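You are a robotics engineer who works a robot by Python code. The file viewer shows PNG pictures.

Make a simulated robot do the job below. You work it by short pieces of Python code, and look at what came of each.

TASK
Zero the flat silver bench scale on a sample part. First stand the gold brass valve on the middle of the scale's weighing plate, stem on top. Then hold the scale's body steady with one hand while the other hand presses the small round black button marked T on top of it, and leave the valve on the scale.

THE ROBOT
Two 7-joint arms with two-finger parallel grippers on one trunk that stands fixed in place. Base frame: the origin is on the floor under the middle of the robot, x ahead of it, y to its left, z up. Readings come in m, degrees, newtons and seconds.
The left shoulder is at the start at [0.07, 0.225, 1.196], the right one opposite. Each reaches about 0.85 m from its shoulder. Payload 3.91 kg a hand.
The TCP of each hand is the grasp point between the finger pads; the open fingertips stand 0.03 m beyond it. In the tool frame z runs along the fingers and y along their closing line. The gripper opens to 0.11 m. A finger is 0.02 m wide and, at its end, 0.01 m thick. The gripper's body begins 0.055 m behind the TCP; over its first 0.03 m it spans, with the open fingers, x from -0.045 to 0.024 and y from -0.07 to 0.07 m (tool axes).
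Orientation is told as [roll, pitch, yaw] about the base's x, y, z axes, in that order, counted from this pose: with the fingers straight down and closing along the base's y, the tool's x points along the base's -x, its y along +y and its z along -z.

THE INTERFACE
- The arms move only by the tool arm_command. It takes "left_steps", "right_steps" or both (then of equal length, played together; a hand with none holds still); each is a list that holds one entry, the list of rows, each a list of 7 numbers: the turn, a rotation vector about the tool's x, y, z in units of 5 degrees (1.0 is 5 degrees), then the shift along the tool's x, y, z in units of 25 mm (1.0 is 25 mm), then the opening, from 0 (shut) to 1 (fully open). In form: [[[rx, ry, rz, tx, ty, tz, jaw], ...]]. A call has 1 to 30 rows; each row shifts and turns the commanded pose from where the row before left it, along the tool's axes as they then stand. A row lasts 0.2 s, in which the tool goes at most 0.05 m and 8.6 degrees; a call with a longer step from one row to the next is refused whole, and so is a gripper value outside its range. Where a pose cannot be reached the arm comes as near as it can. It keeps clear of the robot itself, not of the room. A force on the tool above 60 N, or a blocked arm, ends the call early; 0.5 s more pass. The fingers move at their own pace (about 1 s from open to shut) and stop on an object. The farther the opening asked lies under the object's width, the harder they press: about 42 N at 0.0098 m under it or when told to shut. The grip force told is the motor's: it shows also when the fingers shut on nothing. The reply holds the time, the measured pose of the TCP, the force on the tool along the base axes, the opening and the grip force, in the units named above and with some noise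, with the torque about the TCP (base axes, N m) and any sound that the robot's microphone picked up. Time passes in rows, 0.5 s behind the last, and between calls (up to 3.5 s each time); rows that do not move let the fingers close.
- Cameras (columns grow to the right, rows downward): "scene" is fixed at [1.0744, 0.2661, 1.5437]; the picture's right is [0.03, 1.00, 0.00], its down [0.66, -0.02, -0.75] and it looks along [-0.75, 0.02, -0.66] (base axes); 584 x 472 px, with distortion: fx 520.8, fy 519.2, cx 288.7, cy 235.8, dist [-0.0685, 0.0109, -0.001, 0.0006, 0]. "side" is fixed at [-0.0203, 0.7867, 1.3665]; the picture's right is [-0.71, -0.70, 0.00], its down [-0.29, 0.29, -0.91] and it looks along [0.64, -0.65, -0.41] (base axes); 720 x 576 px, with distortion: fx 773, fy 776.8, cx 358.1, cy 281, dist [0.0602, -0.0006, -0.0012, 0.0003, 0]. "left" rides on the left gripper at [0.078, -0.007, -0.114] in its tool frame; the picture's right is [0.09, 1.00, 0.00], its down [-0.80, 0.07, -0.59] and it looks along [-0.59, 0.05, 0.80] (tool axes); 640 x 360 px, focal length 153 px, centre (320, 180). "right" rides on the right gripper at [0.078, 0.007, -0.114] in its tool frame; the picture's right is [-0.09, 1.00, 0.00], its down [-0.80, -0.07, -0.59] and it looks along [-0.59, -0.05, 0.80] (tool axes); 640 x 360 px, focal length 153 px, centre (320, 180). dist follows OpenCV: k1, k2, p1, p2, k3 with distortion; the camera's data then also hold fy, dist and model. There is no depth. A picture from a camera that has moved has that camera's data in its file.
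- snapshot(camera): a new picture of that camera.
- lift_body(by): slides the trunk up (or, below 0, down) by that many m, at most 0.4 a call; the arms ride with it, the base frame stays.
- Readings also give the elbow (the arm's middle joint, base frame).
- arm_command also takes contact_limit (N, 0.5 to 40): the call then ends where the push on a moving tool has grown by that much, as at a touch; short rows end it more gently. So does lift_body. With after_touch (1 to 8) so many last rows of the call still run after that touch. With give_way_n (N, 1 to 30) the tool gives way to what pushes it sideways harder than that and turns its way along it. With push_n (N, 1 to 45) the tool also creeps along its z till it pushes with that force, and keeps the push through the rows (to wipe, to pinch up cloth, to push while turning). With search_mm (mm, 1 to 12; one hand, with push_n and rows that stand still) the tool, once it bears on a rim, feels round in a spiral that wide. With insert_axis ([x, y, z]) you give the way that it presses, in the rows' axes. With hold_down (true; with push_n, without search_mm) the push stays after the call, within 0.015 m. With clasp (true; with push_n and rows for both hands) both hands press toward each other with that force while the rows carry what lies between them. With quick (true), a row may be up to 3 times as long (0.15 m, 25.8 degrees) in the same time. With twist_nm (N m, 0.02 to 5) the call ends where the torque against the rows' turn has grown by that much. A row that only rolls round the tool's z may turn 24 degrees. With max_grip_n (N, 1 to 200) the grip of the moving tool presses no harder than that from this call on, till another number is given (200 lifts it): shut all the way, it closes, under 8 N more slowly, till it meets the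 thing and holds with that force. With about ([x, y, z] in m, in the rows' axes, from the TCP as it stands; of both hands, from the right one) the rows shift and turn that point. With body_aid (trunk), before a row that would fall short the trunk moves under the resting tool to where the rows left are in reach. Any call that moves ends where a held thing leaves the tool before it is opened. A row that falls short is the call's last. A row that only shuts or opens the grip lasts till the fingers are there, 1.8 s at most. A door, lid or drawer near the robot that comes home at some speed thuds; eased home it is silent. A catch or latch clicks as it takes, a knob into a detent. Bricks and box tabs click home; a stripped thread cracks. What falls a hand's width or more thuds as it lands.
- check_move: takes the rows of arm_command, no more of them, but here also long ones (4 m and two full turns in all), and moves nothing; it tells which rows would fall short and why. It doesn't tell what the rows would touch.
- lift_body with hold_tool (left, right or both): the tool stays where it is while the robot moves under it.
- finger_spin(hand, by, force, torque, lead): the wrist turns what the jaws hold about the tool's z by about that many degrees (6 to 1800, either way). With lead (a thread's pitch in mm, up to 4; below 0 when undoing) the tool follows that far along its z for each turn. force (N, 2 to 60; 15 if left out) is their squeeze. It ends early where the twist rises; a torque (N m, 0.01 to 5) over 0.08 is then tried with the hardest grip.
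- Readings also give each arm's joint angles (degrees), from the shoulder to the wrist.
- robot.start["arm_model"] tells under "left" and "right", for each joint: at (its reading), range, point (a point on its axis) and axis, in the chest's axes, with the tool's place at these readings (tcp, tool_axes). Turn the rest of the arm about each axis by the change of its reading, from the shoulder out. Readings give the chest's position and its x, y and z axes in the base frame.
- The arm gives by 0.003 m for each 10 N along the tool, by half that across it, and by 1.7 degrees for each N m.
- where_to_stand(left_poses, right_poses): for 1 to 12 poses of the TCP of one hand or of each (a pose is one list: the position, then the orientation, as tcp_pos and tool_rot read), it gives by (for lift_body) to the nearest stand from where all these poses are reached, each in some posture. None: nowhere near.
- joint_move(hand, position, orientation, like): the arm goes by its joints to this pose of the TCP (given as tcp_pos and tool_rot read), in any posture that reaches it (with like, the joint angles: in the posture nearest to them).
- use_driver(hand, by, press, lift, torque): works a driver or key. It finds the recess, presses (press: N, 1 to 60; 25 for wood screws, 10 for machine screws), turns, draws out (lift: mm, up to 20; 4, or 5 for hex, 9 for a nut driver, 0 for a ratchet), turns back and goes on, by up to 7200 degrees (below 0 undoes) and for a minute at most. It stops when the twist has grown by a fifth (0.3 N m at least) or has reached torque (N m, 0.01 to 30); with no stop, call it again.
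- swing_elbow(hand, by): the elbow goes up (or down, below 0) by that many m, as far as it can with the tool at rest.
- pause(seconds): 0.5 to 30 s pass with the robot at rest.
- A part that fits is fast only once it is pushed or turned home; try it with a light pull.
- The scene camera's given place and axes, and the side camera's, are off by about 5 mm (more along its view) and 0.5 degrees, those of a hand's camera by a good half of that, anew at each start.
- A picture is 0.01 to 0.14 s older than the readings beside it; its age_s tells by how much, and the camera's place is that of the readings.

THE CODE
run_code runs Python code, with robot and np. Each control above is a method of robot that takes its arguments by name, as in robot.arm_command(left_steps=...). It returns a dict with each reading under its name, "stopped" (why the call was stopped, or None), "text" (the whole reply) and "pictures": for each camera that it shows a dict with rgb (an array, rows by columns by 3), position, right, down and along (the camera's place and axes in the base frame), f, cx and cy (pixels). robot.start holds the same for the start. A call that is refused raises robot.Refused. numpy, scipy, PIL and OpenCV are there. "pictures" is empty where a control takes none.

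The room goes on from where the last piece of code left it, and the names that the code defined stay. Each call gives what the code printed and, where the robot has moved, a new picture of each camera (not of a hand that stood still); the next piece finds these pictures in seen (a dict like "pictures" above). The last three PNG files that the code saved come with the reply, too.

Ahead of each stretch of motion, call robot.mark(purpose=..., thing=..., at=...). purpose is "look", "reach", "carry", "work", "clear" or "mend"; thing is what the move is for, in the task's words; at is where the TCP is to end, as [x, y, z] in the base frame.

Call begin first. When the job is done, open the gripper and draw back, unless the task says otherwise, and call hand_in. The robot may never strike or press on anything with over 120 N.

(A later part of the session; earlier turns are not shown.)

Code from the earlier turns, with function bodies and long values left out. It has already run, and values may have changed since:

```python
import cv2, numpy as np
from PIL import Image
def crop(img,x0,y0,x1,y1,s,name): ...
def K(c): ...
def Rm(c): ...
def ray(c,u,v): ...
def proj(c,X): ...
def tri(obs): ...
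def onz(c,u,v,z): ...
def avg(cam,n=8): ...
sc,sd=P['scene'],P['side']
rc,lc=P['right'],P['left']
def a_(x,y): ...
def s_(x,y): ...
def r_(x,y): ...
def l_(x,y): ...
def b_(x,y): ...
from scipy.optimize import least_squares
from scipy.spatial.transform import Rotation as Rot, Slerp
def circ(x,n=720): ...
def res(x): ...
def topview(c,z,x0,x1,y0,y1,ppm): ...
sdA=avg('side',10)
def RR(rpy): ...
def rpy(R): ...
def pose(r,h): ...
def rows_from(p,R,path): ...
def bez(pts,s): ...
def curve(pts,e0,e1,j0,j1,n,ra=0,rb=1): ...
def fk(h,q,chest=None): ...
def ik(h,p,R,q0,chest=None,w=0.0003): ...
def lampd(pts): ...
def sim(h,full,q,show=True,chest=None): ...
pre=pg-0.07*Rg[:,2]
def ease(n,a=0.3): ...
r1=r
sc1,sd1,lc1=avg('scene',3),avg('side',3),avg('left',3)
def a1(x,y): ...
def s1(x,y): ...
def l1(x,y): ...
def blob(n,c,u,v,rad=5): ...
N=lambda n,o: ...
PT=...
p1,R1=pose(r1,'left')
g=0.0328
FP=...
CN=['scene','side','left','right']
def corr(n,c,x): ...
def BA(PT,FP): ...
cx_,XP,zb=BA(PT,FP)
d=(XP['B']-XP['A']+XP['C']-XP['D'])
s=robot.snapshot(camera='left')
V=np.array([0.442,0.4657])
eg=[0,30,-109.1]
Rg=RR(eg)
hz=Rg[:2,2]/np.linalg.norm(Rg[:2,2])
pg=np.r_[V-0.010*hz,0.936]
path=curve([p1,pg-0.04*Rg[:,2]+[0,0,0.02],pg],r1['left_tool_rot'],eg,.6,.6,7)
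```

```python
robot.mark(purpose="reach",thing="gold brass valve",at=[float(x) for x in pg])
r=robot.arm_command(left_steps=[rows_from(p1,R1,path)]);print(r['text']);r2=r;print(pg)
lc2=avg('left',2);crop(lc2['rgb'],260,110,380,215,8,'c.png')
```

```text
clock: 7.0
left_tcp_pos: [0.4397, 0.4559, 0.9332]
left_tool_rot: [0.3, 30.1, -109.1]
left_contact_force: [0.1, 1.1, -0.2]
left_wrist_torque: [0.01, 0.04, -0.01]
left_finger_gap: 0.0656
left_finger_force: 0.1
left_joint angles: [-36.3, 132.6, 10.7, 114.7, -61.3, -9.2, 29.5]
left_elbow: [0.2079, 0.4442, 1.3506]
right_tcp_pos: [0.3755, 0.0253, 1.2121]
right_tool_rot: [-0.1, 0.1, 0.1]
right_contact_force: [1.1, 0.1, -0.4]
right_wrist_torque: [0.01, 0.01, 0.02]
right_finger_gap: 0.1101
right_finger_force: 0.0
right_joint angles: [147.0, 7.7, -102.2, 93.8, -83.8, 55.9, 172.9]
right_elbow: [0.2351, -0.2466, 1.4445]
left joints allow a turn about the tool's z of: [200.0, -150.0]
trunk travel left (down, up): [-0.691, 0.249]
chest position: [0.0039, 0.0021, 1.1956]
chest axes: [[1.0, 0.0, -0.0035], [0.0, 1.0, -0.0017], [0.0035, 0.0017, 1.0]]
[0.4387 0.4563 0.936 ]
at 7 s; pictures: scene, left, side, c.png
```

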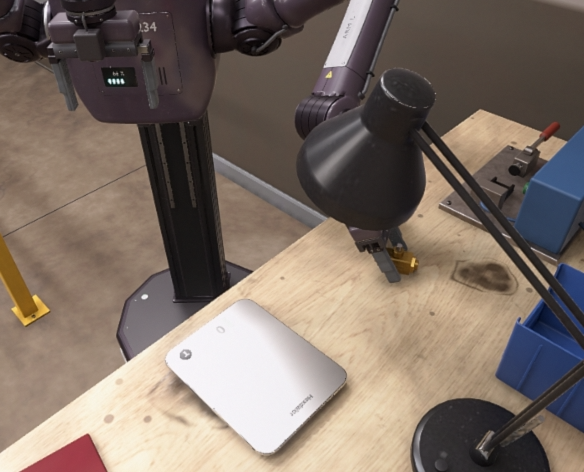

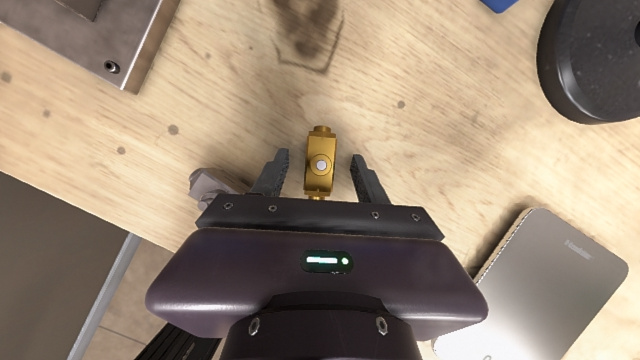

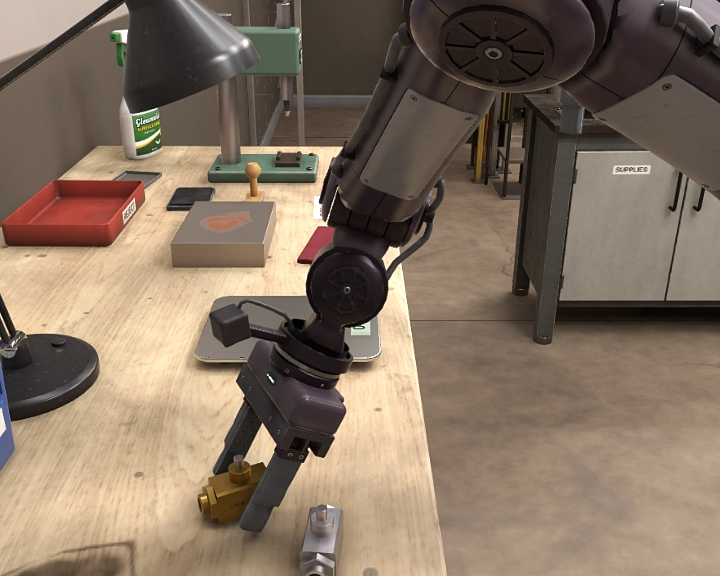

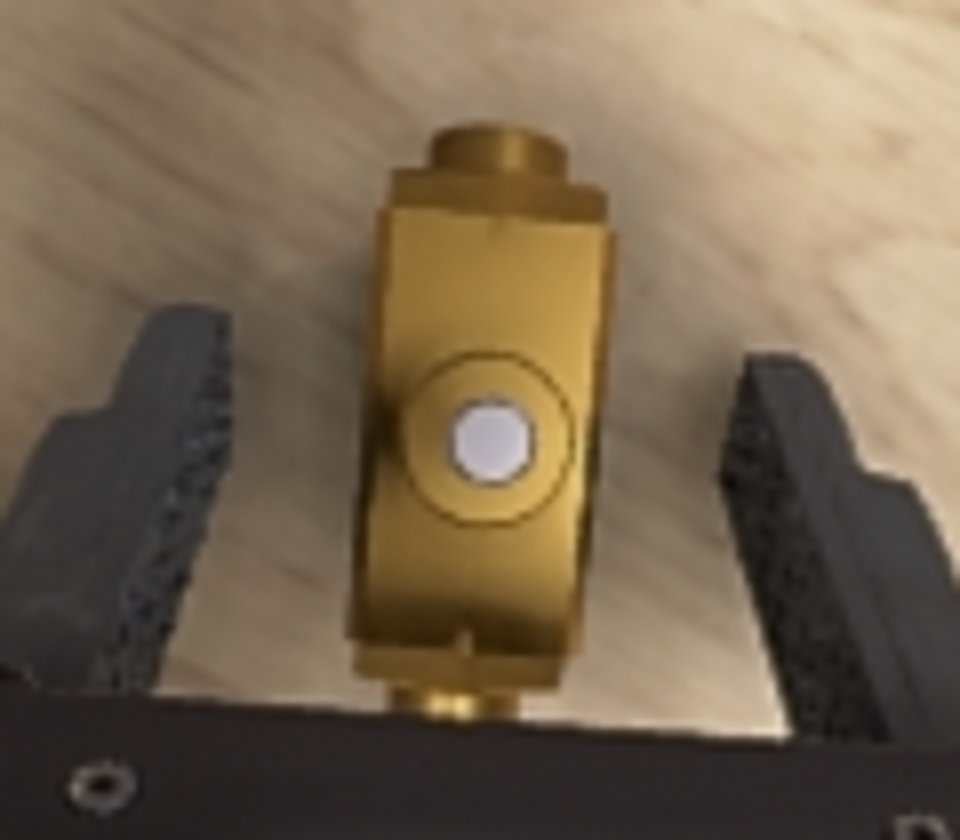

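```python
def l2(x,y): return ('left',lc2,260+x/8-.5,110+y/8-.5)
PT['stem'].append(l2(492,442));PT['B'].append(l2(391,207));PT['C'].append(l2(606,227));PT['D'].append(l2(568,657));PT['A'].append(l2(360,640))
PT['kA'].append(blob('left',lc2,173,130,8));PT['kC'].append(blob('left',lc2,401,104,7))
print([ (k,proj(corr('left',lc2,cx_),XP[k])[0]) for k in ('kA','kC','kD')])
PT['kD'].append(PT['kA'].pop())
cx_,XP,zb=BA(PT,FP)
for k in ('stem','button','logo'): print(k,XP[k])
scA=avg('scene',4)
zs=0.9185
ts=[topview(corr(n,c,cx_),zs,0.49,0.81,0.07,0.39,2500) for n,c in (('scene',scA),('side',sdA),('left',lc2))]
def rrect(c,ang,w,l,rad):
    pts=[]
    for sx,sy,a0 in ((1,1,0),(-1,1,90),(-1,-1,180),(1,-1,270)):
        for a in np.radians(np.linspace(a0,a0+90,10)): pts.append([sx*(l/2-rad)+rad*np.cos(a),sy*(w/2-rad)+rad*np.sin(a)])
    a=np.radians(ang);return np.array(pts)@np.array([[np.cos(a),np.sin(a)],[-np.sin(a),np.cos(a)]])+c
t=ts[0].astype(float);m=((t[...,0]-t[...,2])/(t.sum(2)+1)<0.042).astype(np.uint8);m[:50]=0
m=cv2.morphologyEx(m,cv2.MORPH_OPEN,np.ones((9,9)))
cs=max(cv2.findContours(m,cv2.RETR_EXTERNAL,cv2.CHAIN_APPROX_NONE)[0],key=cv2.contourArea)[:,0]
XY=np.stack([0.81-cs[:,1]/2500,0.39-cs[:,0]/2500],1)
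def sdf(x,XY):
    a=np.radians(x[2]);q=np.abs((XY-x[:2])@np.array([[np.cos(a),-np.sin(a)],[np.sin(a),np.cos(a)]]))-[x[4]/2-x[5],x[3]/2-x[5]]
    return np.linalg.norm(np.maximum(q,0),axis=1)+np.minimum(q.max(1),0)-x[5]
SF=least_squares(lambda x:sdf(x,XY)*1000,[0.648,0.226,45,.17,.22,.02],loss='soft_l1').x;print(SF)
o=rrect(SF[:2],*SF[2:]);px=np.stack([(0.39-o[:,1])*2500,(0.81-o[:,0])*2500],1).round().astype(np.int32)
for t in ts: cv2.polylines(t,[px],True,(255,0,0),1)
Image.fromarray(np.hstack(ts[:2])).save('a.png');Image.fromarray(ts[2]).save('b.png')
```

```text
[('kA', array([208.0479, 215.0111])), ('kC', array([399.3815, 103.4212])), ('kD', array([171.8504, 128.8673]))]
rms 0.549062316831792 max 1.891524946417999 bench 0.9005846742202321
[[ 0.0005  0.0018  0.0066  0.0055  0.004  -0.0027]
 [-0.0005 -0.0015  0.0066  0.0031 -0.0033 -0.0031]
 [-0.0001  0.0007 -0.0015  0.0061 -0.0022 -0.    ]
 [ 0.0006  0.0009  0.0006  0.0017 -0.0011  0.0004]]
stem [0.4422 0.4652 0.9527]
button [0.626  0.1282 0.9203]
logo [0.7111 0.2905 0.9191]
[ 0.6493  0.226  44.7962  0.1657  0.2168  0.0217]
at 7 s; pictures: a.png, b.png
```

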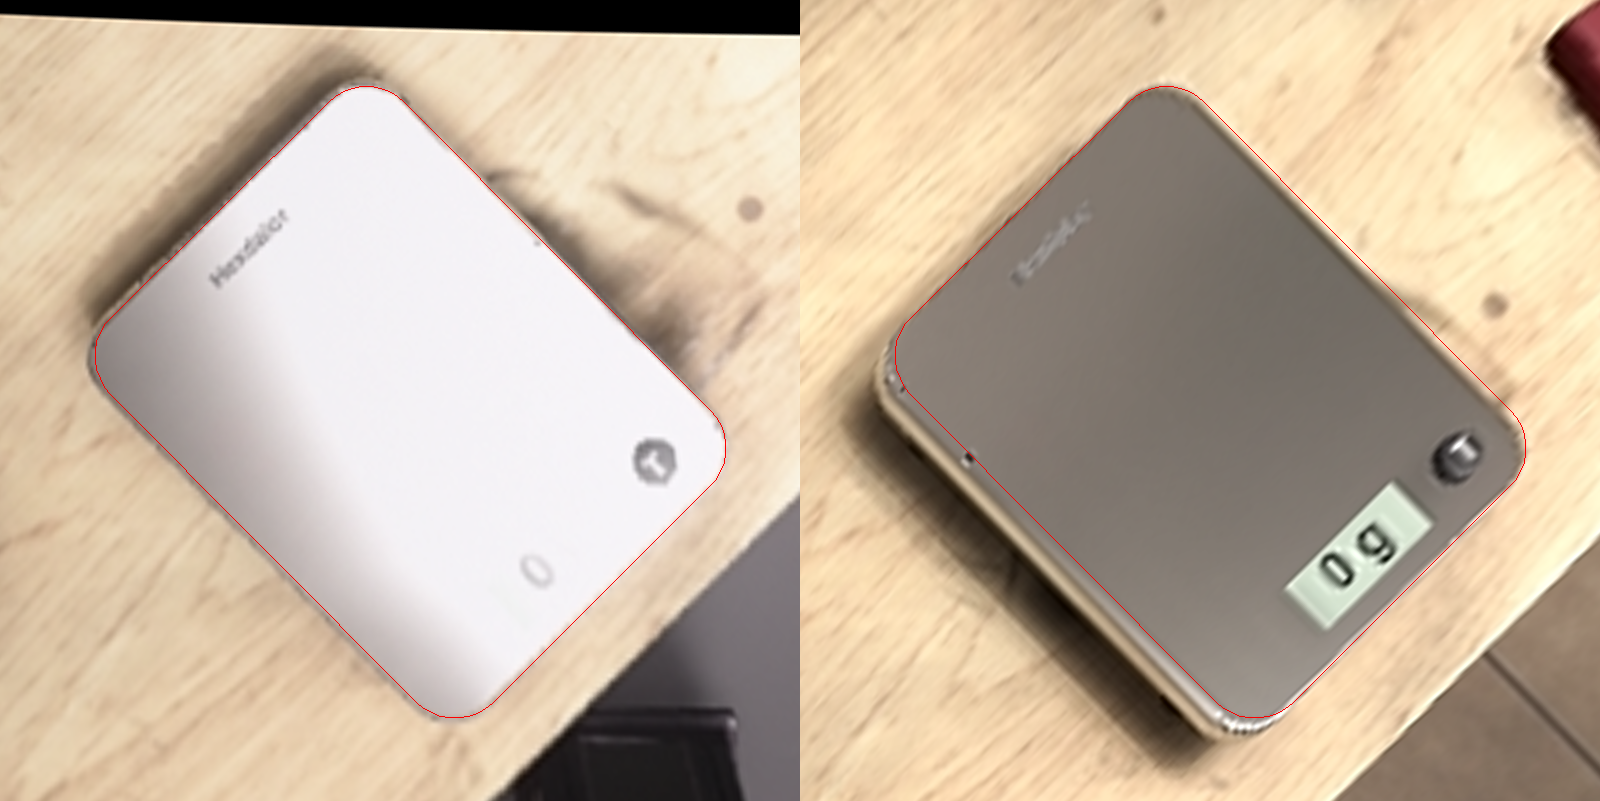

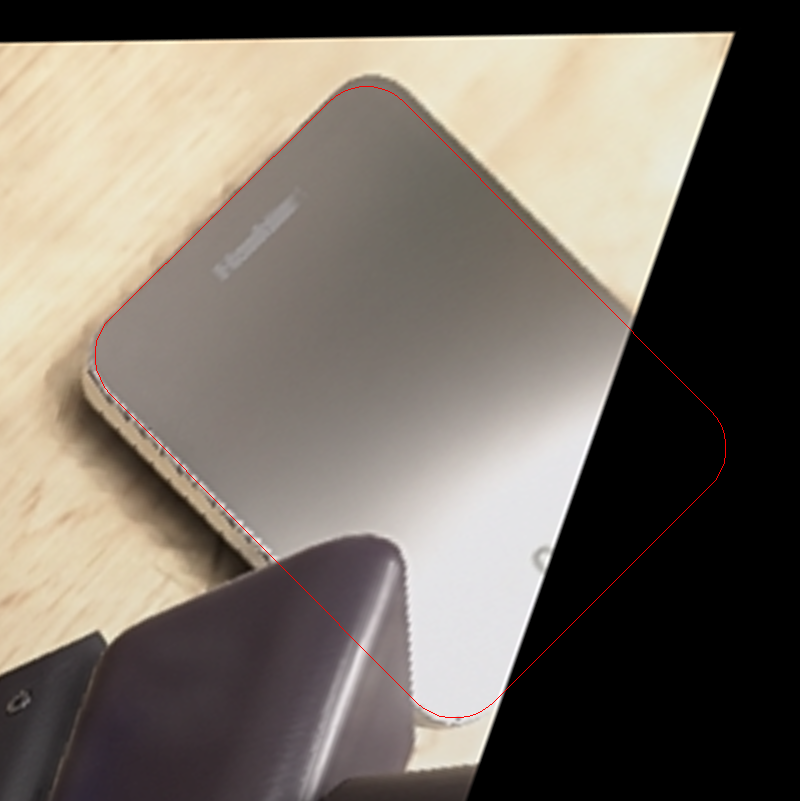

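```python
p2,R2=pose(r2,'left')
robot.mark(purpose="reach",thing="gold brass valve",at=[float(x) for x in pg])
r=robot.arm_command(left_steps=[[[0,0,0,0,0,0,0.0]]]);print(r['text']);r3=r
p3,R3=pose(r3,'left')
T=np.array([0.654,0.2315])
for yaw in (-135,-160):
    ep=[0,30,yaw];Rp=RR(ep);hz=Rp[:2,2]/np.linalg.norm(Rp[:2,2])
    pp=np.r_[T-0.010*hz,p3[2]+0.0185];up=pp+[0,0,0.014]
    path=curve([p3,p3+[0,0,.09],[0.50,0.29,1.0],up+[-0.01,0,.04],up],r3['left_tool_rot'],ep,0,0,18,0.15,0.9)
    print(robot.check_move(left_steps=[rows_from(p3,R3,path)])['text'])
    sim('left',path,np.array(r3['left_joint angles']))
```

```text
clock: 8.1
left_tcp_pos: [0.4395, 0.4559, 0.9333]
left_tool_rot: [0.2, 29.9, -109.1]
left_contact_force: [0.6, 0.7, 1.2]
left_mean force: [-0.03, 0.22, 0.15]
left_wrist_torque: [0.08, -0.03, -0.02]
left_finger_gap: 0.0279
left_finger_force: 41.8
left_joint angles: [-36.3, 132.6, 10.7, 114.6, -61.3, -8.8, 29.4]
left_elbow: [0.2079, 0.4442, 1.3506]
right_tcp_pos: [0.3753, 0.0253, 1.2122]
right_tool_rot: [-0.1, 0.1, 0.1]
right_contact_force: [0.0, -0.8, 0.8]
right_mean force: [-0.21, 0.0, -0.04]
right_wrist_torque: [-0.03, -0.01, -0.01]
right_finger_gap: 0.1101
right_finger_force: 0.1
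right_joint angles: [147.0, 7.7, -102.2, 93.7, -83.8, 55.9, 172.8]
right_elbow: [0.2351, -0.2466, 1.4445]
left joints allow a turn about the tool's z of: [200.0, -150.0]
trunk travel left (down, up): [-0.691, 0.249]
chest position: [0.0037, 0.002, 1.1956]
chest axes: [[1.0, 0.0, -0.0034], [0.0, 1.0, -0.0017], [0.0034, 0.0017, 1.0]]
left hand would fall short: row 12, 13, 14, 15, 16 (row 12: joint 1, 2, 5 at its end (1 is at the shoulder); short by 0.031 m and 2.0 degrees; another posture of the arm reaches the last pose; with body_aid the robot looks for a place from which the rows are in reach)
[0.44  0.456 0.936] [-36. 133.  11. 114. -61.  -8.  29.] 0.0 [0.21 0.44 1.35] [0.4  0.34 1.17] [0.174 0.174 0.209]
[0.44  0.455 0.943] [-35. 133.  11. 114. -62.  -8.  29.] 0.0 [0.2  0.44 1.35] [0.4  0.34 1.18] [0.172 0.172 0.204]
[0.441 0.452 0.954] [-34. 133.  11. 115. -63.  -6.  29.] 0.0 [0.2  0.44 1.36] [0.4  0.33 1.19] [0.168 0.168 0.195]
[0.445 0.444 0.967] [-33. 134.  13. 115. -65.  -4.  30.] 0.0 [0.2  0.44 1.36] [0.4  0.32 1.2 ] [0.164 0.164 0.185]
[0.452 0.429 0.98 ] [-33. 136.  15. 115. -66.  -2.  30.] 0.0 [0.21 0.43 1.37] [0.41 0.31 1.21] [0.161 0.161 0.174]
[0.465 0.405 0.99 ] [-34. 139.  19. 115. -66.  -0.  31.] 0.0 [0.21 0.41 1.38] [0.41 0.28 1.22] [0.161 0.159 0.165]
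[0.481 0.378 0.997] [-36. 143.  22. 113. -66.   2.  31.] 0.0 [0.23 0.4  1.38] [0.42 0.26 1.23] [0.162 0.155 0.158]
[0.502 0.35  1.   ] [-39. 147.  27. 111. -66.   3.  31.] 0.0 [0.25 0.38 1.38] [0.43 0.23 1.23] [0.163 0.152 0.153]
[0.525 0.321 1.001] [-46. 147.  36. 106. -71.   2.  29.] 0.0 [0.27 0.38 1.36] [0.45 0.21 1.23] [0.162 0.151 0.151]
[0.549 0.295 1.   ] [-55. 147.  47.  99. -77.  -2.  24.] 0.0 [0.29 0.38 1.33] [0.48 0.19 1.23] [0.159 0.151 0.152]
[0.574 0.272 0.997] [-65. 147.  61.  91. -84.  -8.  18.] 0.003 [0.31 0.37 1.3 ] [0.5  0.17 1.23] [0.15  0.151 0.156]
[0.598 0.252 0.993] [-66. 147.  62.  90. -81.  -9.  14.] 0.176 [0.31 0.37 1.29] [0.51 0.17 1.23] [0.146 0.148 0.153]
[0.619 0.238 0.988] [-66. 147.  61.  89. -76.  -9.  10.] 0.323 [0.31 0.37 1.29] [0.51 0.18 1.23] [0.141 0.144 0.151]
[0.633 0.23  0.981] [-66. 147.  60.  89. -73.  -9.   8.] 0.413 [0.31 0.37 1.29] [0.51 0.18 1.22] [0.138 0.141 0.151]
[0.641 0.226 0.975] [-66. 147.  59.  88. -71.  -9.   7.] 0.478 [0.31 0.37 1.29] [0.52 0.19 1.22] [0.135 0.139 0.151]
[0.645 0.225 0.97 ] [-66. 147.  58.  88. -70.  -9.   6.] 0.516 [0.31 0.37 1.29] [0.52 0.19 1.22] [0.134 0.139 0.152]
[0.647 0.224 0.967] [-66. 147.  57.  88. -69.  -9.   6.] 0.533 [0.31 0.37 1.29] [0.52 0.19 1.21] [0.134 0.138 0.154]
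[0.647 0.224 0.966] [-66. 147.  57.  88. -69.  -9.   7.] 0.538 [0.31 0.37 1.29] [0.52 0.19 1.21] [0.134 0.138 0.154]
left hand would fall short: row 15, 16 (row 15: joint 1, 2 at its end (1 is at the shoulder); short by 0.004 m and 0.0 degrees; another posture of the arm reaches the last pose; with body_aid the robot looks for a place from which the rows are in reach)
[0.44  0.456 0.936] [-36. 133.  11. 114. -61.  -8.  29.] 0.0 [0.21 0.44 1.35] [0.4  0.34 1.17] [0.174 0.174 0.209]
[0.44  0.455 0.943] [-35. 133.  11. 114. -62.  -8.  29.] 0.0 [0.2  0.44 1.35] [0.4  0.34 1.18] [0.172 0.172 0.204]
[0.441 0.452 0.954] [-34. 133.  11. 115. -63.  -6.  29.] 0.0 [0.2  0.44 1.36] [0.4  0.33 1.19] [0.168 0.168 0.195]
[0.445 0.444 0.967] [-33. 134.  13. 115. -65.  -4.  30.] 0.0 [0.2  0.44 1.36] [0.4  0.32 1.2 ] [0.164 0.164 0.185]
[0.452 0.429 0.98 ] [-32. 136.  15. 116. -65.  -3.  29.] 0.0 [0.2  0.43 1.37] [0.41 0.31 1.21] [0.163 0.163 0.176]
[0.464 0.406 0.99 ] [-32. 138.  17. 116. -64.  -2.  27.] 0.0 [0.21 0.42 1.38] [0.41 0.29 1.22] [0.165 0.163 0.169]
[0.481 0.379 0.997] [-34. 141.  21. 116. -63.  -1.  25.] 0.0 [0.22 0.41 1.38] [0.41 0.27 1.23] [0.167 0.161 0.163]
[0.501 0.35  1.   ] [-36. 145.  24. 114. -61.   0.  23.] 0.0 [0.23 0.39 1.39] [0.42 0.25 1.23] [0.168 0.158 0.159]
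[0.524 0.322 1.001] [-40. 147.  28. 111. -61.   0.  20.] 0.0 [0.25 0.38 1.38] [0.43 0.23 1.23] [0.168 0.156 0.156]
[0.548 0.297 1.   ] [-45. 147.  35. 107. -63.  -1.  14.] 0.0 [0.26 0.38 1.37] [0.45 0.21 1.23] [0.164 0.153 0.154]
[0.573 0.274 0.997] [-51. 147.  42. 101. -64.  -3.   7.] 0.0 [0.28 0.38 1.35] [0.47 0.2  1.23] [0.158 0.151 0.153]
[0.596 0.255 0.993] [-57. 147.  48.  96. -65.  -5.  -0.] 0.0 [0.29 0.38 1.33] [0.49 0.19 1.23] [0.15  0.147 0.152]
[0.617 0.241 0.988] [-62. 147.  53.  92. -64.  -7.  -8.] 0.0 [0.31 0.37 1.31] [0.5  0.19 1.22] [0.141 0.142 0.152]
[0.631 0.233 0.981] [-65. 147.  56.  89. -63.  -8. -15.] 0.0 [0.31 0.37 1.3 ] [0.51 0.19 1.22] [0.133 0.137 0.153]
[0.639 0.23  0.975] [-66. 147.  56.  88. -61.  -8. -17.] 0.039 [0.31 0.37 1.29] [0.52 0.19 1.21] [0.13  0.134 0.154]
[0.643 0.228 0.97 ] [-66. 147.  55.  88. -60.  -8. -17.] 0.079 [0.31 0.37 1.29] [0.52 0.2  1.21] [0.13  0.134 0.155]
[0.644 0.228 0.967] [-66. 147.  55.  88. -59.  -8. -17.] 0.098 [0.31 0.37 1.29] [0.52 0.2  1.2 ] [0.13  0.134 0.157]
[0.645 0.228 0.966] [-66. 147.  54.  88. -59.  -8. -17.] 0.102 [0.31 0.37 1.29] [0.52 0.2  1.2 ] [0.13  0.134 0.157]
at 8 s; pictures: scene, left, side
```

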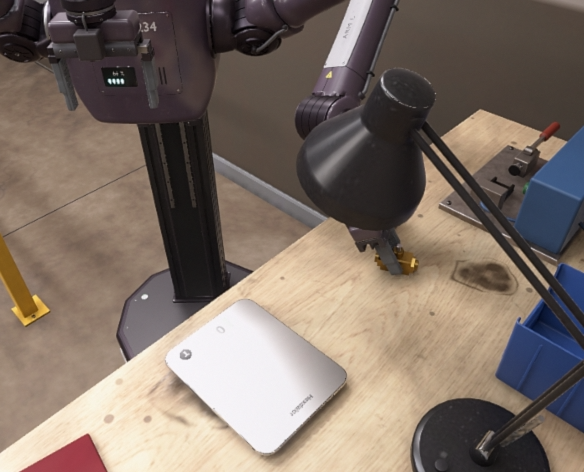

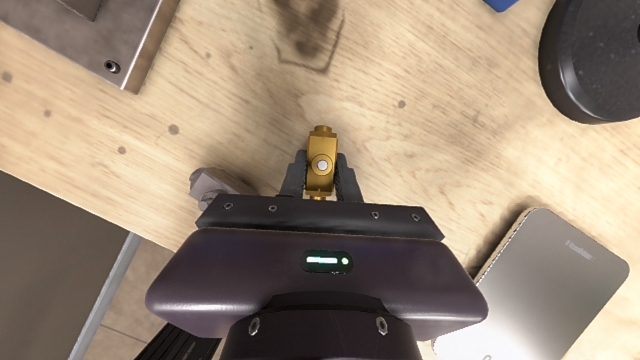

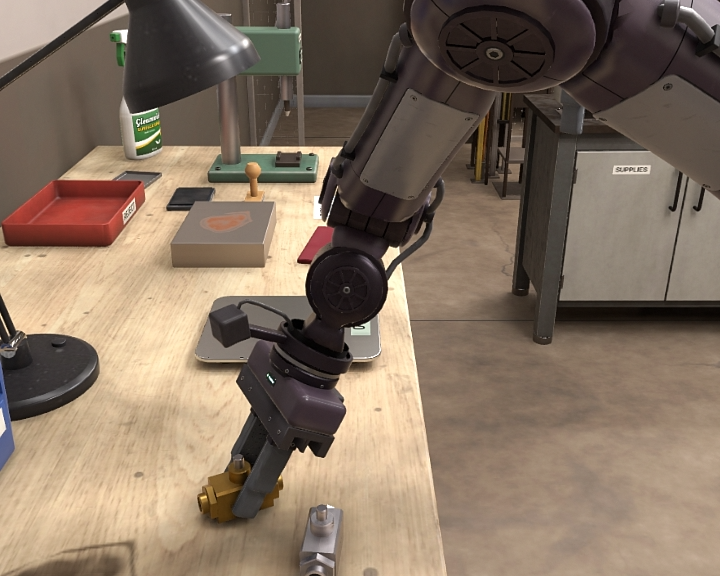

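```python
for yaw in (-170,-178):
    ep=[0,30,yaw];Rp=RR(ep);hz=Rp[:2,2]/np.linalg.norm(Rp[:2,2])
    pp=np.r_[T-0.010*hz,p3[2]+0.0185];up=pp+[0,0,0.014]
    path=curve([p3,p3+[0,0,.09],[0.50,0.29,0.99],up+[-0.01,0,.03],up],r3['left_tool_rot'],ep,0,0,18,0.12,0.9)
    path2=path+[(pp-[0,0,.004],Rp,0)]+curve([pp,pp-0.08*Rp[:,2],[0.52,0.21,1.0],[0.52,0.21,0.937]],ep,[0,15,-180],.5,.5,8)
    print(robot.check_move(left_steps=[rows_from(p3,R3,path2)])['text'])
    sim('left',path2[8:],np.array(r3['left_joint angles']))
```

```text
every row is in reach
[0.524 0.323 0.995] [-38. 147.  25. 113. -56.  -1.  15.] 0.0 [0.24 0.38 1.39] [0.43 0.24 1.23] [0.169 0.16  0.161]
[0.548 0.297 0.993] [-42. 147.  30. 109. -56.  -2.   9.] 0.0 [0.26 0.38 1.37] [0.44 0.22 1.22] [0.164 0.156 0.158]
[0.572 0.275 0.99 ] [-47. 147.  36. 104. -56.  -3.   2.] 0.0 [0.27 0.38 1.36] [0.46 0.21 1.22] [0.156 0.151 0.155]
[0.596 0.256 0.987] [-52. 147.  40. 100. -55.  -4.  -6.] 0.0 [0.28 0.38 1.34] [0.48 0.21 1.22] [0.148 0.145 0.152]
[0.616 0.243 0.982] [-56. 147.  44.  95. -53.  -4. -15.] 0.0 [0.29 0.38 1.33] [0.49 0.21 1.21] [0.138 0.138 0.149]
[0.63  0.235 0.977] [-59. 147.  45.  92. -51.  -3. -21.] 0.0 [0.3  0.38 1.32] [0.5  0.21 1.21] [0.13  0.131 0.147]
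[0.638 0.231 0.973] [-61. 147.  47.  90. -51.  -3. -24.] 0.0 [0.3  0.38 1.31] [0.51 0.21 1.2 ] [0.126 0.128 0.149]
[0.642 0.23  0.969] [-63. 147.  49.  89. -52.  -4. -25.] 0.0 [0.31 0.38 1.3 ] [0.52 0.21 1.2 ] [0.125 0.127 0.151]
[0.644 0.23  0.967] [-63. 147.  49.  88. -52.  -4. -25.] 0.0 [0.31 0.38 1.3 ] [0.52 0.21 1.2 ] [0.125 0.127 0.152]
[0.644 0.23  0.966] [-64. 147.  50.  88. -52.  -4. -25.] 0.0 [0.31 0.38 1.3 ] [0.52 0.21 1.2 ] [0.125 0.127 0.153]
[0.644 0.23  0.948] [-66. 147.  50.  88. -51.  -6. -26.] 0.0 [0.31 0.38 1.29] [0.52 0.21 1.18] [0.129 0.134 0.167]
[0.64  0.229 0.959] [-64. 146.  50.  89. -52.  -5. -26.] 0.0 [0.31 0.38 1.3 ] [0.52 0.21 1.19] [0.127 0.13  0.158]
[0.624 0.226 0.977] [-61. 145.  51.  92. -55.  -3. -26.] 0.0 [0.3  0.39 1.31] [0.5  0.21 1.21] [0.129 0.13  0.147]
[0.596 0.222 0.992] [-58. 142.  52.  97. -58.  -0. -26.] 0.0 [0.29 0.4  1.32] [0.48 0.21 1.23] [0.139 0.137 0.144]
[0.567 0.217 0.994] [-56. 140.  52. 103. -60.   1. -25.] 0.0 [0.28 0.41 1.32] [0.46 0.21 1.24] [0.153 0.149 0.154]
[0.542 0.213 0.983] [-56. 138.  52. 107. -61.   2. -25.] 0.0 [0.27 0.41 1.32] [0.45 0.21 1.23] [0.165 0.163 0.168]
[0.525 0.211 0.962] [-57. 138.  51. 108. -60.   2. -26.] 0.0 [0.27 0.41 1.31] [0.44 0.21 1.21] [0.172 0.172 0.184]
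[0.52  0.21  0.944] [-59. 138.  50. 108. -59.   2. -27.] 0.0 [0.28 0.41 1.3 ] [0.45 0.21 1.2 ] [0.173 0.174 0.194]
[0.52  0.21  0.937] [-60. 139.  50. 107. -58.   2. -27.] 0.0 [0.28 0.41 1.3 ] [0.45 0.21 1.19] [0.172 0.175 0.198]
every row is in reach
[0.524 0.323 0.995] [-37. 145.  24. 114. -54.  -2.  10.] 0.0 [0.23 0.39 1.39] [0.42 0.24 1.23] [0.169 0.161 0.162]
[0.548 0.298 0.993] [-40. 147.  27. 110. -51.  -2.   4.] 0.0 [0.25 0.38 1.38] [0.44 0.23 1.22] [0.163 0.156 0.158]
[0.572 0.276 0.99 ] [-44. 147.  31. 106. -50.  -2.  -3.] 0.0 [0.26 0.38 1.37] [0.45 0.22 1.22] [0.154 0.149 0.153]
[0.596 0.257 0.987] [-49. 147.  35. 102. -48.  -2. -12.] 0.0 [0.27 0.38 1.35] [0.47 0.22 1.22] [0.144 0.141 0.148]
[0.616 0.244 0.982] [-52. 147.  38.  97. -46.  -1. -20.] 0.0 [0.28 0.38 1.34] [0.49 0.22 1.21] [0.133 0.132 0.144]
[0.63  0.236 0.977] [-55. 147.  39.  94. -43.   1. -27.] 0.0 [0.29 0.38 1.33] [0.5  0.23 1.21] [0.124 0.124 0.141]
[0.638 0.233 0.973] [-57. 147.  40.  92. -43.   1. -30.] 0.0 [0.29 0.38 1.32] [0.51 0.23 1.2 ] [0.121 0.121 0.142]
[0.642 0.231 0.969] [-58. 147.  42.  91. -43.   0. -31.] 0.0 [0.3  0.38 1.32] [0.51 0.23 1.2 ] [0.12  0.12  0.144]
[0.644 0.231 0.967] [-59. 147.  42.  90. -44.  -0. -31.] 0.0 [0.3  0.38 1.32] [0.51 0.23 1.2 ] [0.12  0.121 0.146]
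[0.644 0.231 0.966] [-59. 147.  42.  90. -44.  -0. -31.] 0.0 [0.3  0.38 1.32] [0.51 0.23 1.2 ] [0.12  0.121 0.146]
[0.644 0.231 0.948] [-62. 147.  42.  90. -42.  -2. -32.] 0.0 [0.31 0.38 1.31] [0.51 0.23 1.18] [0.125 0.128 0.161]
[0.639 0.231 0.959] [-60. 146.  43.  91. -44.  -1. -31.] 0.0 [0.3  0.38 1.31] [0.51 0.23 1.19] [0.123 0.124 0.152]
[0.624 0.229 0.977] [-57. 145.  43.  94. -47.   1. -31.] 0.0 [0.29 0.38 1.32] [0.5  0.22 1.21] [0.123 0.123 0.141]
[0.596 0.225 0.992] [-53. 143.  44.  99. -51.   4. -29.] 0.0 [0.28 0.39 1.33] [0.48 0.22 1.23] [0.135 0.131 0.138]
[0.567 0.22  0.994] [-51. 142.  44. 104. -53.   5. -27.] 0.0 [0.27 0.4  1.34] [0.46 0.22 1.24] [0.151 0.146 0.149]
[0.542 0.215 0.983] [-50. 141.  44. 108. -55.   5. -26.] 0.0 [0.27 0.4  1.34] [0.45 0.21 1.23] [0.166 0.162 0.166]
[0.525 0.211 0.962] [-52. 141.  44. 109. -54.   5. -25.] 0.0 [0.27 0.4  1.33] [0.44 0.21 1.21] [0.174 0.174 0.184]
[0.52  0.21  0.944] [-54. 142.  43. 109. -53.   5. -25.] 0.0 [0.28 0.4  1.33] [0.44 0.21 1.2 ] [0.176 0.177 0.194]
[0.52  0.21  0.937] [-55. 142.  43. 108. -53.   5. -25.] 0.0 [0.28 0.4  1.32] [0.45 0.21 1.19] [0.176 0.178 0.198]
at 8 s; pictures: scene, side
```

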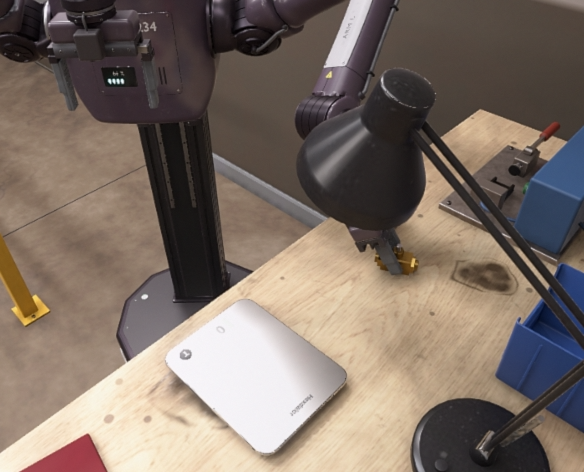

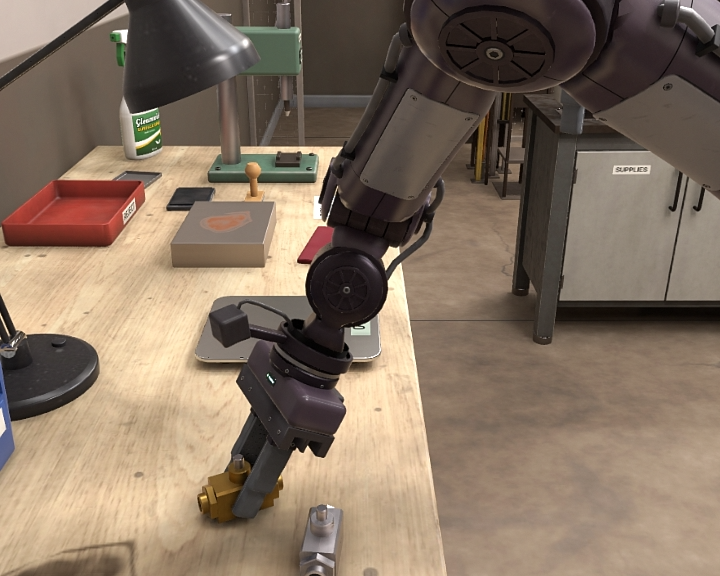

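```python
def apply(p,R,rows):
    for w in rows:
        p=p+R@np.array(w[3:6])*0.025;R=R@Rot.from_rotvec(np.array(w[:3])*5,degrees=True).as_matrix()
    return p,R
cmd=apply(pre,RR([0,30,-107.7]),rows_from(p1,R1,[(pg,Rg,0)]));print(cmd[0],rpy(cmd[1]))
ep=[0.1,30,-172];Rp=RR(ep);hz=Rp[:2,2]/np.linalg.norm(Rp[:2,2])
pp=np.r_[T-0.010*hz,p3[2]+0.0185];up=pp+[0,0,0.014]
c0=cmd[0]
path=curve([c0,c0+[0,0,.09],[0.50,0.29,0.99],up+[-0.01,0,.03],up],rpy(cmd[1]),ep,0,0,18,0.12,0.9)
rows=rows_from(*cmd,path)
print(np.linalg.norm(np.array(rows)[:,:3],axis=1).max()*5)
ck=robot.check_move(left_steps=[rows])['text'];print(ck)
if 'every row' in ck:
    robot.mark(purpose="carry",thing="gold brass valve",at=[float(x) for x in pp])
    r=robot.arm_command(left_steps=[rows]);print(r['text']);r4=r;print(up);cmd=(up,Rp)
```

```text
[0.4413 0.457  0.9343] [   0.1025   29.902  -108.9989]
6.410249037294676
every row is in reach
clock: 12.0
left_tcp_pos: [0.6428, 0.2285, 0.9668]
left_tool_rot: [0.2, 29.9, -172.1]
left_contact_force: [-0.3, -0.2, -3.2]
left_wrist_torque: [0.0, 0.02, 0.02]
left_finger_gap: 0.0279
left_finger_force: 42.4
left_joint angles: [-61.3, 146.6, 47.2, 90.8, -49.8, -3.6, -25.9]
left_elbow: [0.3015, 0.3777, 1.307]
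right_tcp_pos: [0.3756, 0.0254, 1.2122]
right_tool_rot: [-0.1, 0.1, 0.1]
right_contact_force: [0.4, -0.1, -0.1]
right_wrist_torque: [-0.01, -0.02, 0.01]
right_finger_gap: 0.1101
right_finger_force: 0.0
right_joint angles: [147.1, 7.6, -102.0, 93.8, -83.8, 55.9, 173.1]
right_elbow: [0.2354, -0.2461, 1.4455]
left joints allow a turn about the tool's z of: [140.0, -200.0]
trunk travel left (down, up): [-0.691, 0.249]
chest position: [0.0046, 0.0018, 1.1978]
chest axes: [[1.0, 0.0, -0.0046], [0.0, 1.0, -0.0013], [0.0046, 0.0013, 1.0]]
[0.6441 0.2301 0.9658]
at 12 s; pictures: scene, left, side
```

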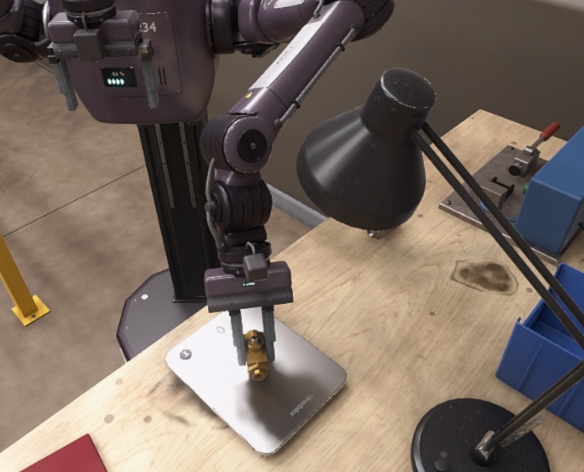

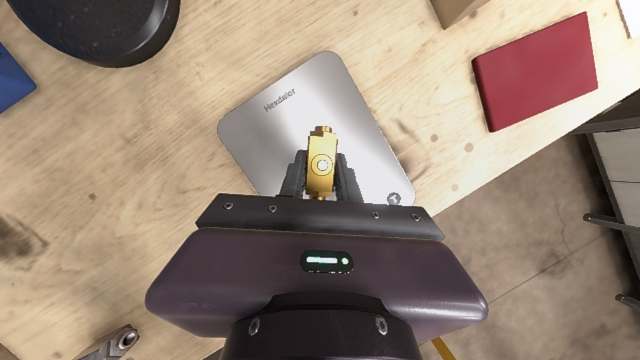

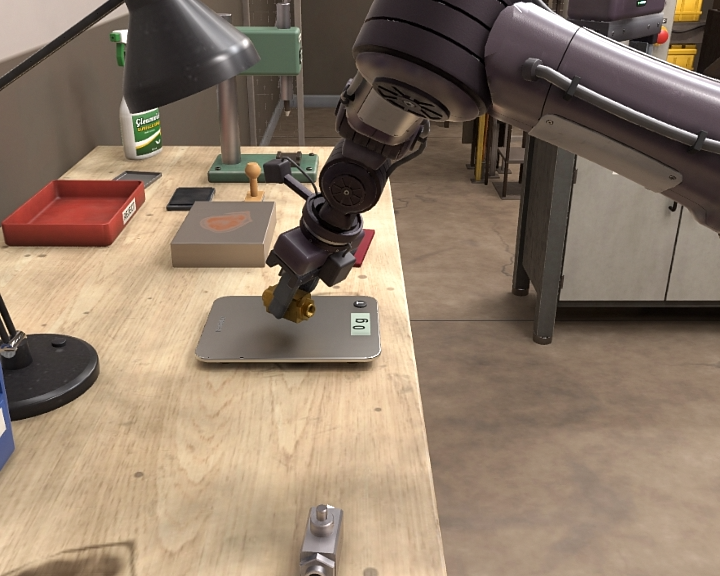

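```python
lc4=avg('left',3)
t=topview(corr('left',lc4,cx_),0.919,0.49,0.81,0.07,0.39,2500);cv2.polylines(t,[px],True,(255,0,0),1);Image.fromarray(t).save('a.png')
robot.mark(purpose="carry",thing="gold brass valve",at=[float(x) for x in pp])
path=[(up-[0,0,d],Rp,0) for d in (0.004,0.008,0.011,0.013,0.0145,0.016,0.017)]
r=robot.arm_command(left_steps=[rows_from(*cmd,path)],contact_limit=3.0);print(r['text']);r5=r
```

```text
clock: 13.9
left_tcp_pos: [0.6428, 0.2292, 0.9513]
left_tool_rot: [0.1, 29.9, -172.1]
left_contact_force: [-0.6, 0.0, -2.4]
left_wrist_torque: [0.01, 0.04, 0.01]
left_finger_gap: 0.0279
left_finger_force: 42.2
left_joint angles: [-63.7, 146.2, 48.0, 90.2, -49.2, -5.3, -26.6]
left_elbow: [0.307, 0.3773, 1.2987]
right_tcp_pos: [0.3756, 0.0253, 1.212]
right_tool_rot: [-0.1, 0.1, 0.1]
right_contact_force: [-0.8, -0.1, -0.1]
right_wrist_torque: [0.0, 0.01, -0.01]
right_finger_gap: 0.1101
right_finger_force: 0.0
right_joint angles: [147.0, 7.6, -102.0, 93.8, -83.8, 55.9, 173.1]
right_elbow: [0.2392, -0.2426, 1.445]
left joints allow a turn about the tool's z of: [140.0, -200.0]
trunk travel left (down, up): [-0.692, 0.248]
chest position: [0.0044, 0.0017, 1.1981]
chest axes: [[1.0, -0.0001, -0.0045], [0.0001, 1.0, -0.0012], [0.0045, 0.0012, 1.0]]
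stopped in row 7 (left hand): the force on the tool changed by as much as was asked; the commanded pose now lies on the row's line, as far along as the tool got
at 14 s; pictures: scene, left, side, a.png
```

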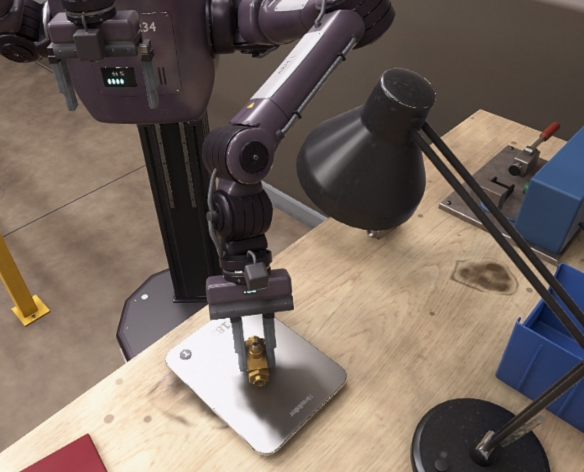

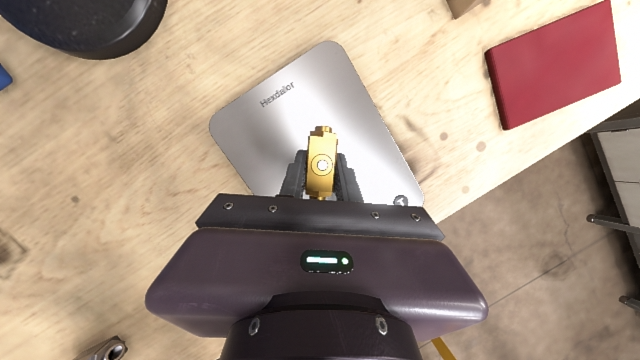

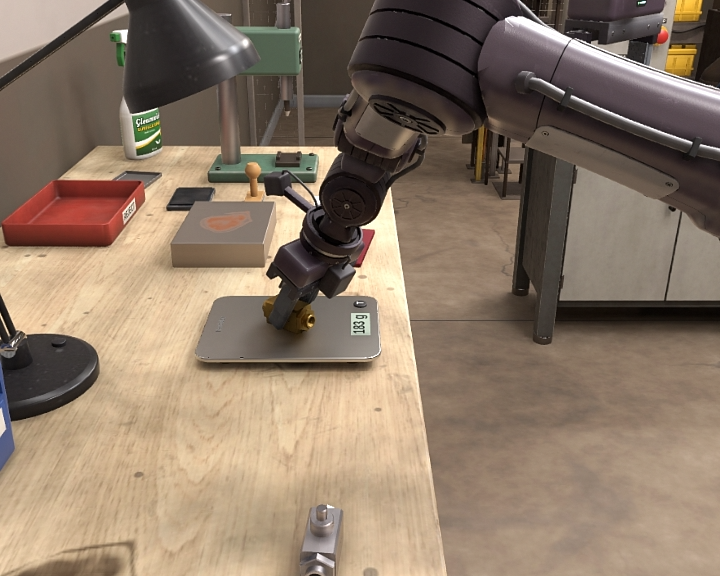

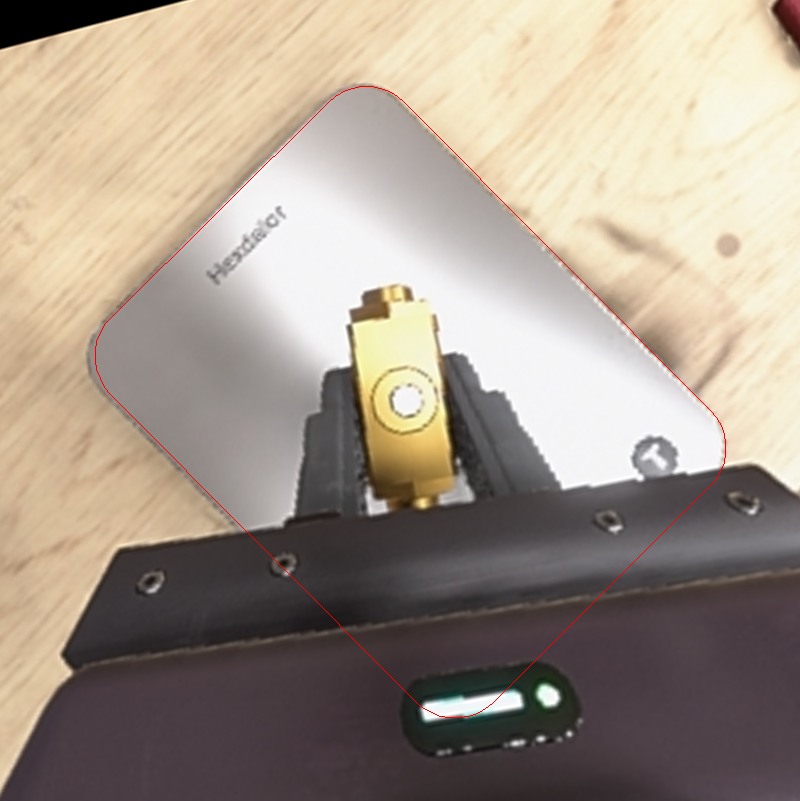

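```python
lc5=avg('left',3)
crop(lc5['rgb'],380,180,425,215,20,'a.png');crop(lc4['rgb'],373,180,418,215,20,'b.png')
def boxpts(lo,hi,st=0.008):
    g=np.meshgrid(*[np.linspace(a,b,max(2,int((b-a)/st)+1)) for a,b in zip(lo,hi)]);return np.stack([x.ravel() for x in g],1)
GP=np.vstack([boxpts([-.026,-.068,-.115],[.026,.068,-.055]),boxpts([-.045,-.018,-.095],[-.026,.018,-.055]),boxpts([-.035,-.035,-.23],[.035,.035,-.115]),boxpts([.055,-.027,-.145],[.105,.027,-.1]),boxpts([-.01,-.035,-.055],[.01,.035,.03])])
from scipy.spatial import cKDTree
def gd(a,b): return cKDTree(GP@a[1].T+a[0]).query(GP@b[1].T+b[0])[0].min()
def lean(yaw,az,t):
    a=np.radians(az);return Rot.from_rotvec(np.array([np.sin(a),-np.cos(a),0])*np.radians(t)).as_matrix()@RR([0,0,yaw])
def curveR(pts,Ra,Rb,j0,j1,n,ra=0,rb=1):
    sl=Slerp([0,1],Rot.from_matrix([Ra,Rb]))
    return [(bez(pts,s),sl(np.clip((s-ra)/(rb-ra),0,1)).as_matrix(),float(np.clip(j0+(j1-j0)*s,0,1))) for s in ease(n)]
B=np.array([0.6265,0.128,0.9205])
p5,R5=pose(r5,'left');pR,RRt=pose(r5,'right')
for pit in (0,6):
    eh=[0,pit,-180.2];ph=np.array([0.523,0.210,0.937])
    pl=curveR([p5,p5-0.07*R5[:,2],ph+[0,0,.07],ph],R5,RR(eh),.55,.55,14,.15,.85)
    print(pit,robot.check_move(left_steps=[rows_from(p5,R5,pl)])['text']);q=sim('left',pl,np.array(r5['left_joint angles']),pit==0)
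ph=np.array([0.523,0.210,0.937]);Rh=RR([0,0,-180.2])
for yaw,az,t in ((105,75,30),(110,85,30),(90,90,30),(60,90,32),(20,80,32),(0,70,35),(30,90,35)):
    Q=lean(yaw,az,t);cs_=np.array([[sx*.01,sy*.008,.03] for sx in(1,-1) for sy in(1,-1)]);c=cs_[np.argmin((cs_@Q.T)[:,2])];pb=B-Q@c
    pr=curveR([pR,[0.48,0.04,1.15],pb+[0,-.03,.1],pb],RRt,Q,1,0,20)
    print(yaw,az,t,c,pb,round(gd((ph,Rh),(pb,Q)),3),robot.check_move(right_steps=[rows_from(pR,RRt,pr)])['text'][:200]);print('   ',sim('right',pr,np.array(r5['right_joint angles']),False).round(0))
```

```text
0 every row is in reach
[0.642 0.229 0.953] [-64. 147.  48.  89. -49.  -5. -27.] 0.0 [0.31 0.38 1.3 ] [0.51 0.21 1.19] [0.128 0.131 0.162]
[0.637 0.228 0.96 ] [-63. 146.  48.  90. -50.  -5. -27.] 0.0 [0.31 0.38 1.3 ] [0.51 0.21 1.19] [0.129 0.131 0.159]
[0.63  0.227 0.969] [-61. 145.  48.  92. -51.  -5. -26.] 0.0 [0.3  0.38 1.31] [0.5  0.21 1.2 ] [0.131 0.132 0.155]
[0.618 0.226 0.979] [-60. 144.  49.  94. -53.  -2. -26.] 0.0 [0.29 0.39 1.31] [0.5  0.21 1.21] [0.133 0.133 0.148]
[0.602 0.223 0.988] [-58. 144.  50.  95. -57.   3. -27.] 0.0 [0.29 0.39 1.32] [0.49 0.21 1.23] [0.133 0.131 0.14 ]
[0.586 0.22  0.993] [-57. 144.  50.  95. -60.   8. -28.] 0.0 [0.29 0.39 1.32] [0.49 0.21 1.24] [0.136 0.13  0.135]
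[0.57  0.218 0.993] [-56. 144.  50.  96. -62.  12. -29.] 0.0 [0.29 0.39 1.33] [0.49 0.2  1.24] [0.139 0.131 0.134]
[0.555 0.215 0.99 ] [-56. 145.  51.  95. -64.  16. -30.] 0.0 [0.29 0.38 1.33] [0.49 0.2  1.24] [0.141 0.132 0.135]
[0.542 0.213 0.982] [-57. 146.  50.  95. -65.  20. -31.] 0.0 [0.29 0.38 1.33] [0.49 0.2  1.24] [0.141 0.135 0.138]
[0.532 0.211 0.97 ] [-58. 147.  50.  93. -66.  23. -33.] 0.0 [0.3  0.38 1.32] [0.5  0.19 1.23] [0.14  0.137 0.143]
[0.526 0.21  0.958] [-61. 147.  51.  93. -67.  23. -34.] 0.0 [0.3  0.38 1.31] [0.5  0.19 1.22] [0.14  0.141 0.152]
[0.524 0.21  0.947] [-62. 147.  50.  93. -66.  22. -34.] 0.0 [0.3  0.38 1.31] [0.5  0.19 1.21] [0.142 0.145 0.16 ]
[0.523 0.21  0.94 ] [-62. 147.  50.  93. -65.  21. -33.] 0.0 [0.31 0.38 1.3 ] [0.5  0.19 1.2 ] [0.144 0.148 0.166]
[0.523 0.21  0.937] [-63. 147.  50.  93. -65.  21. -33.] 0.0 [0.31 0.38 1.3 ] [0.5 0.2 1.2] [0.144 0.148 0.168]
6 every row is in reach
105 75 30 [0.01  0.008 0.03 ] [0.6273 0.1236 0.9528] 0.035 every row is in reach
    [ 108.   -7. -137.   57.  -16.   37.   79.]
110 85 30 [0.01  0.008 0.03 ] [0.6291 0.1235 0.9527] 0.044 every row is in reach
    [ 106.   -8. -138.   51.  -15.   45.   75.]
90 90 30 [ 0.01  -0.008  0.03 ] [0.6185 0.1217 0.9515] 0.025 every row is in reach
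    [ 105.   -7. -134.   51.  -21.   46.   91.]
60 90 32 [ 0.01  -0.008  0.03 ] [0.6246 0.1228 0.9527] 0.025 every row is in reach
    [ 102.   -6. -128.   48.  -27.   46.  114.]
20 80 32 [ 0.01  -0.008  0.03 ] [0.6301 0.1215 0.9523] 0.027 every row is in reach
    [ 100.   -3. -120.   51.  -35.   35.  146.]
0 70 35 [ 0.01  -0.008  0.03 ] [0.6299 0.118  0.9513] 0.037 every row is in reach
    [  98.    3. -114.   59.  -37.   22.  161.]
30 90 35 [ 0.01  -0.008  0.03 ] [0.6312 0.1206 0.9519] 0.03 every row is in reach
    [  98.   -4. -122.   45.  -32.   44.  136.]
at 14 s; pictures: scene, side, a.png, b.png
```

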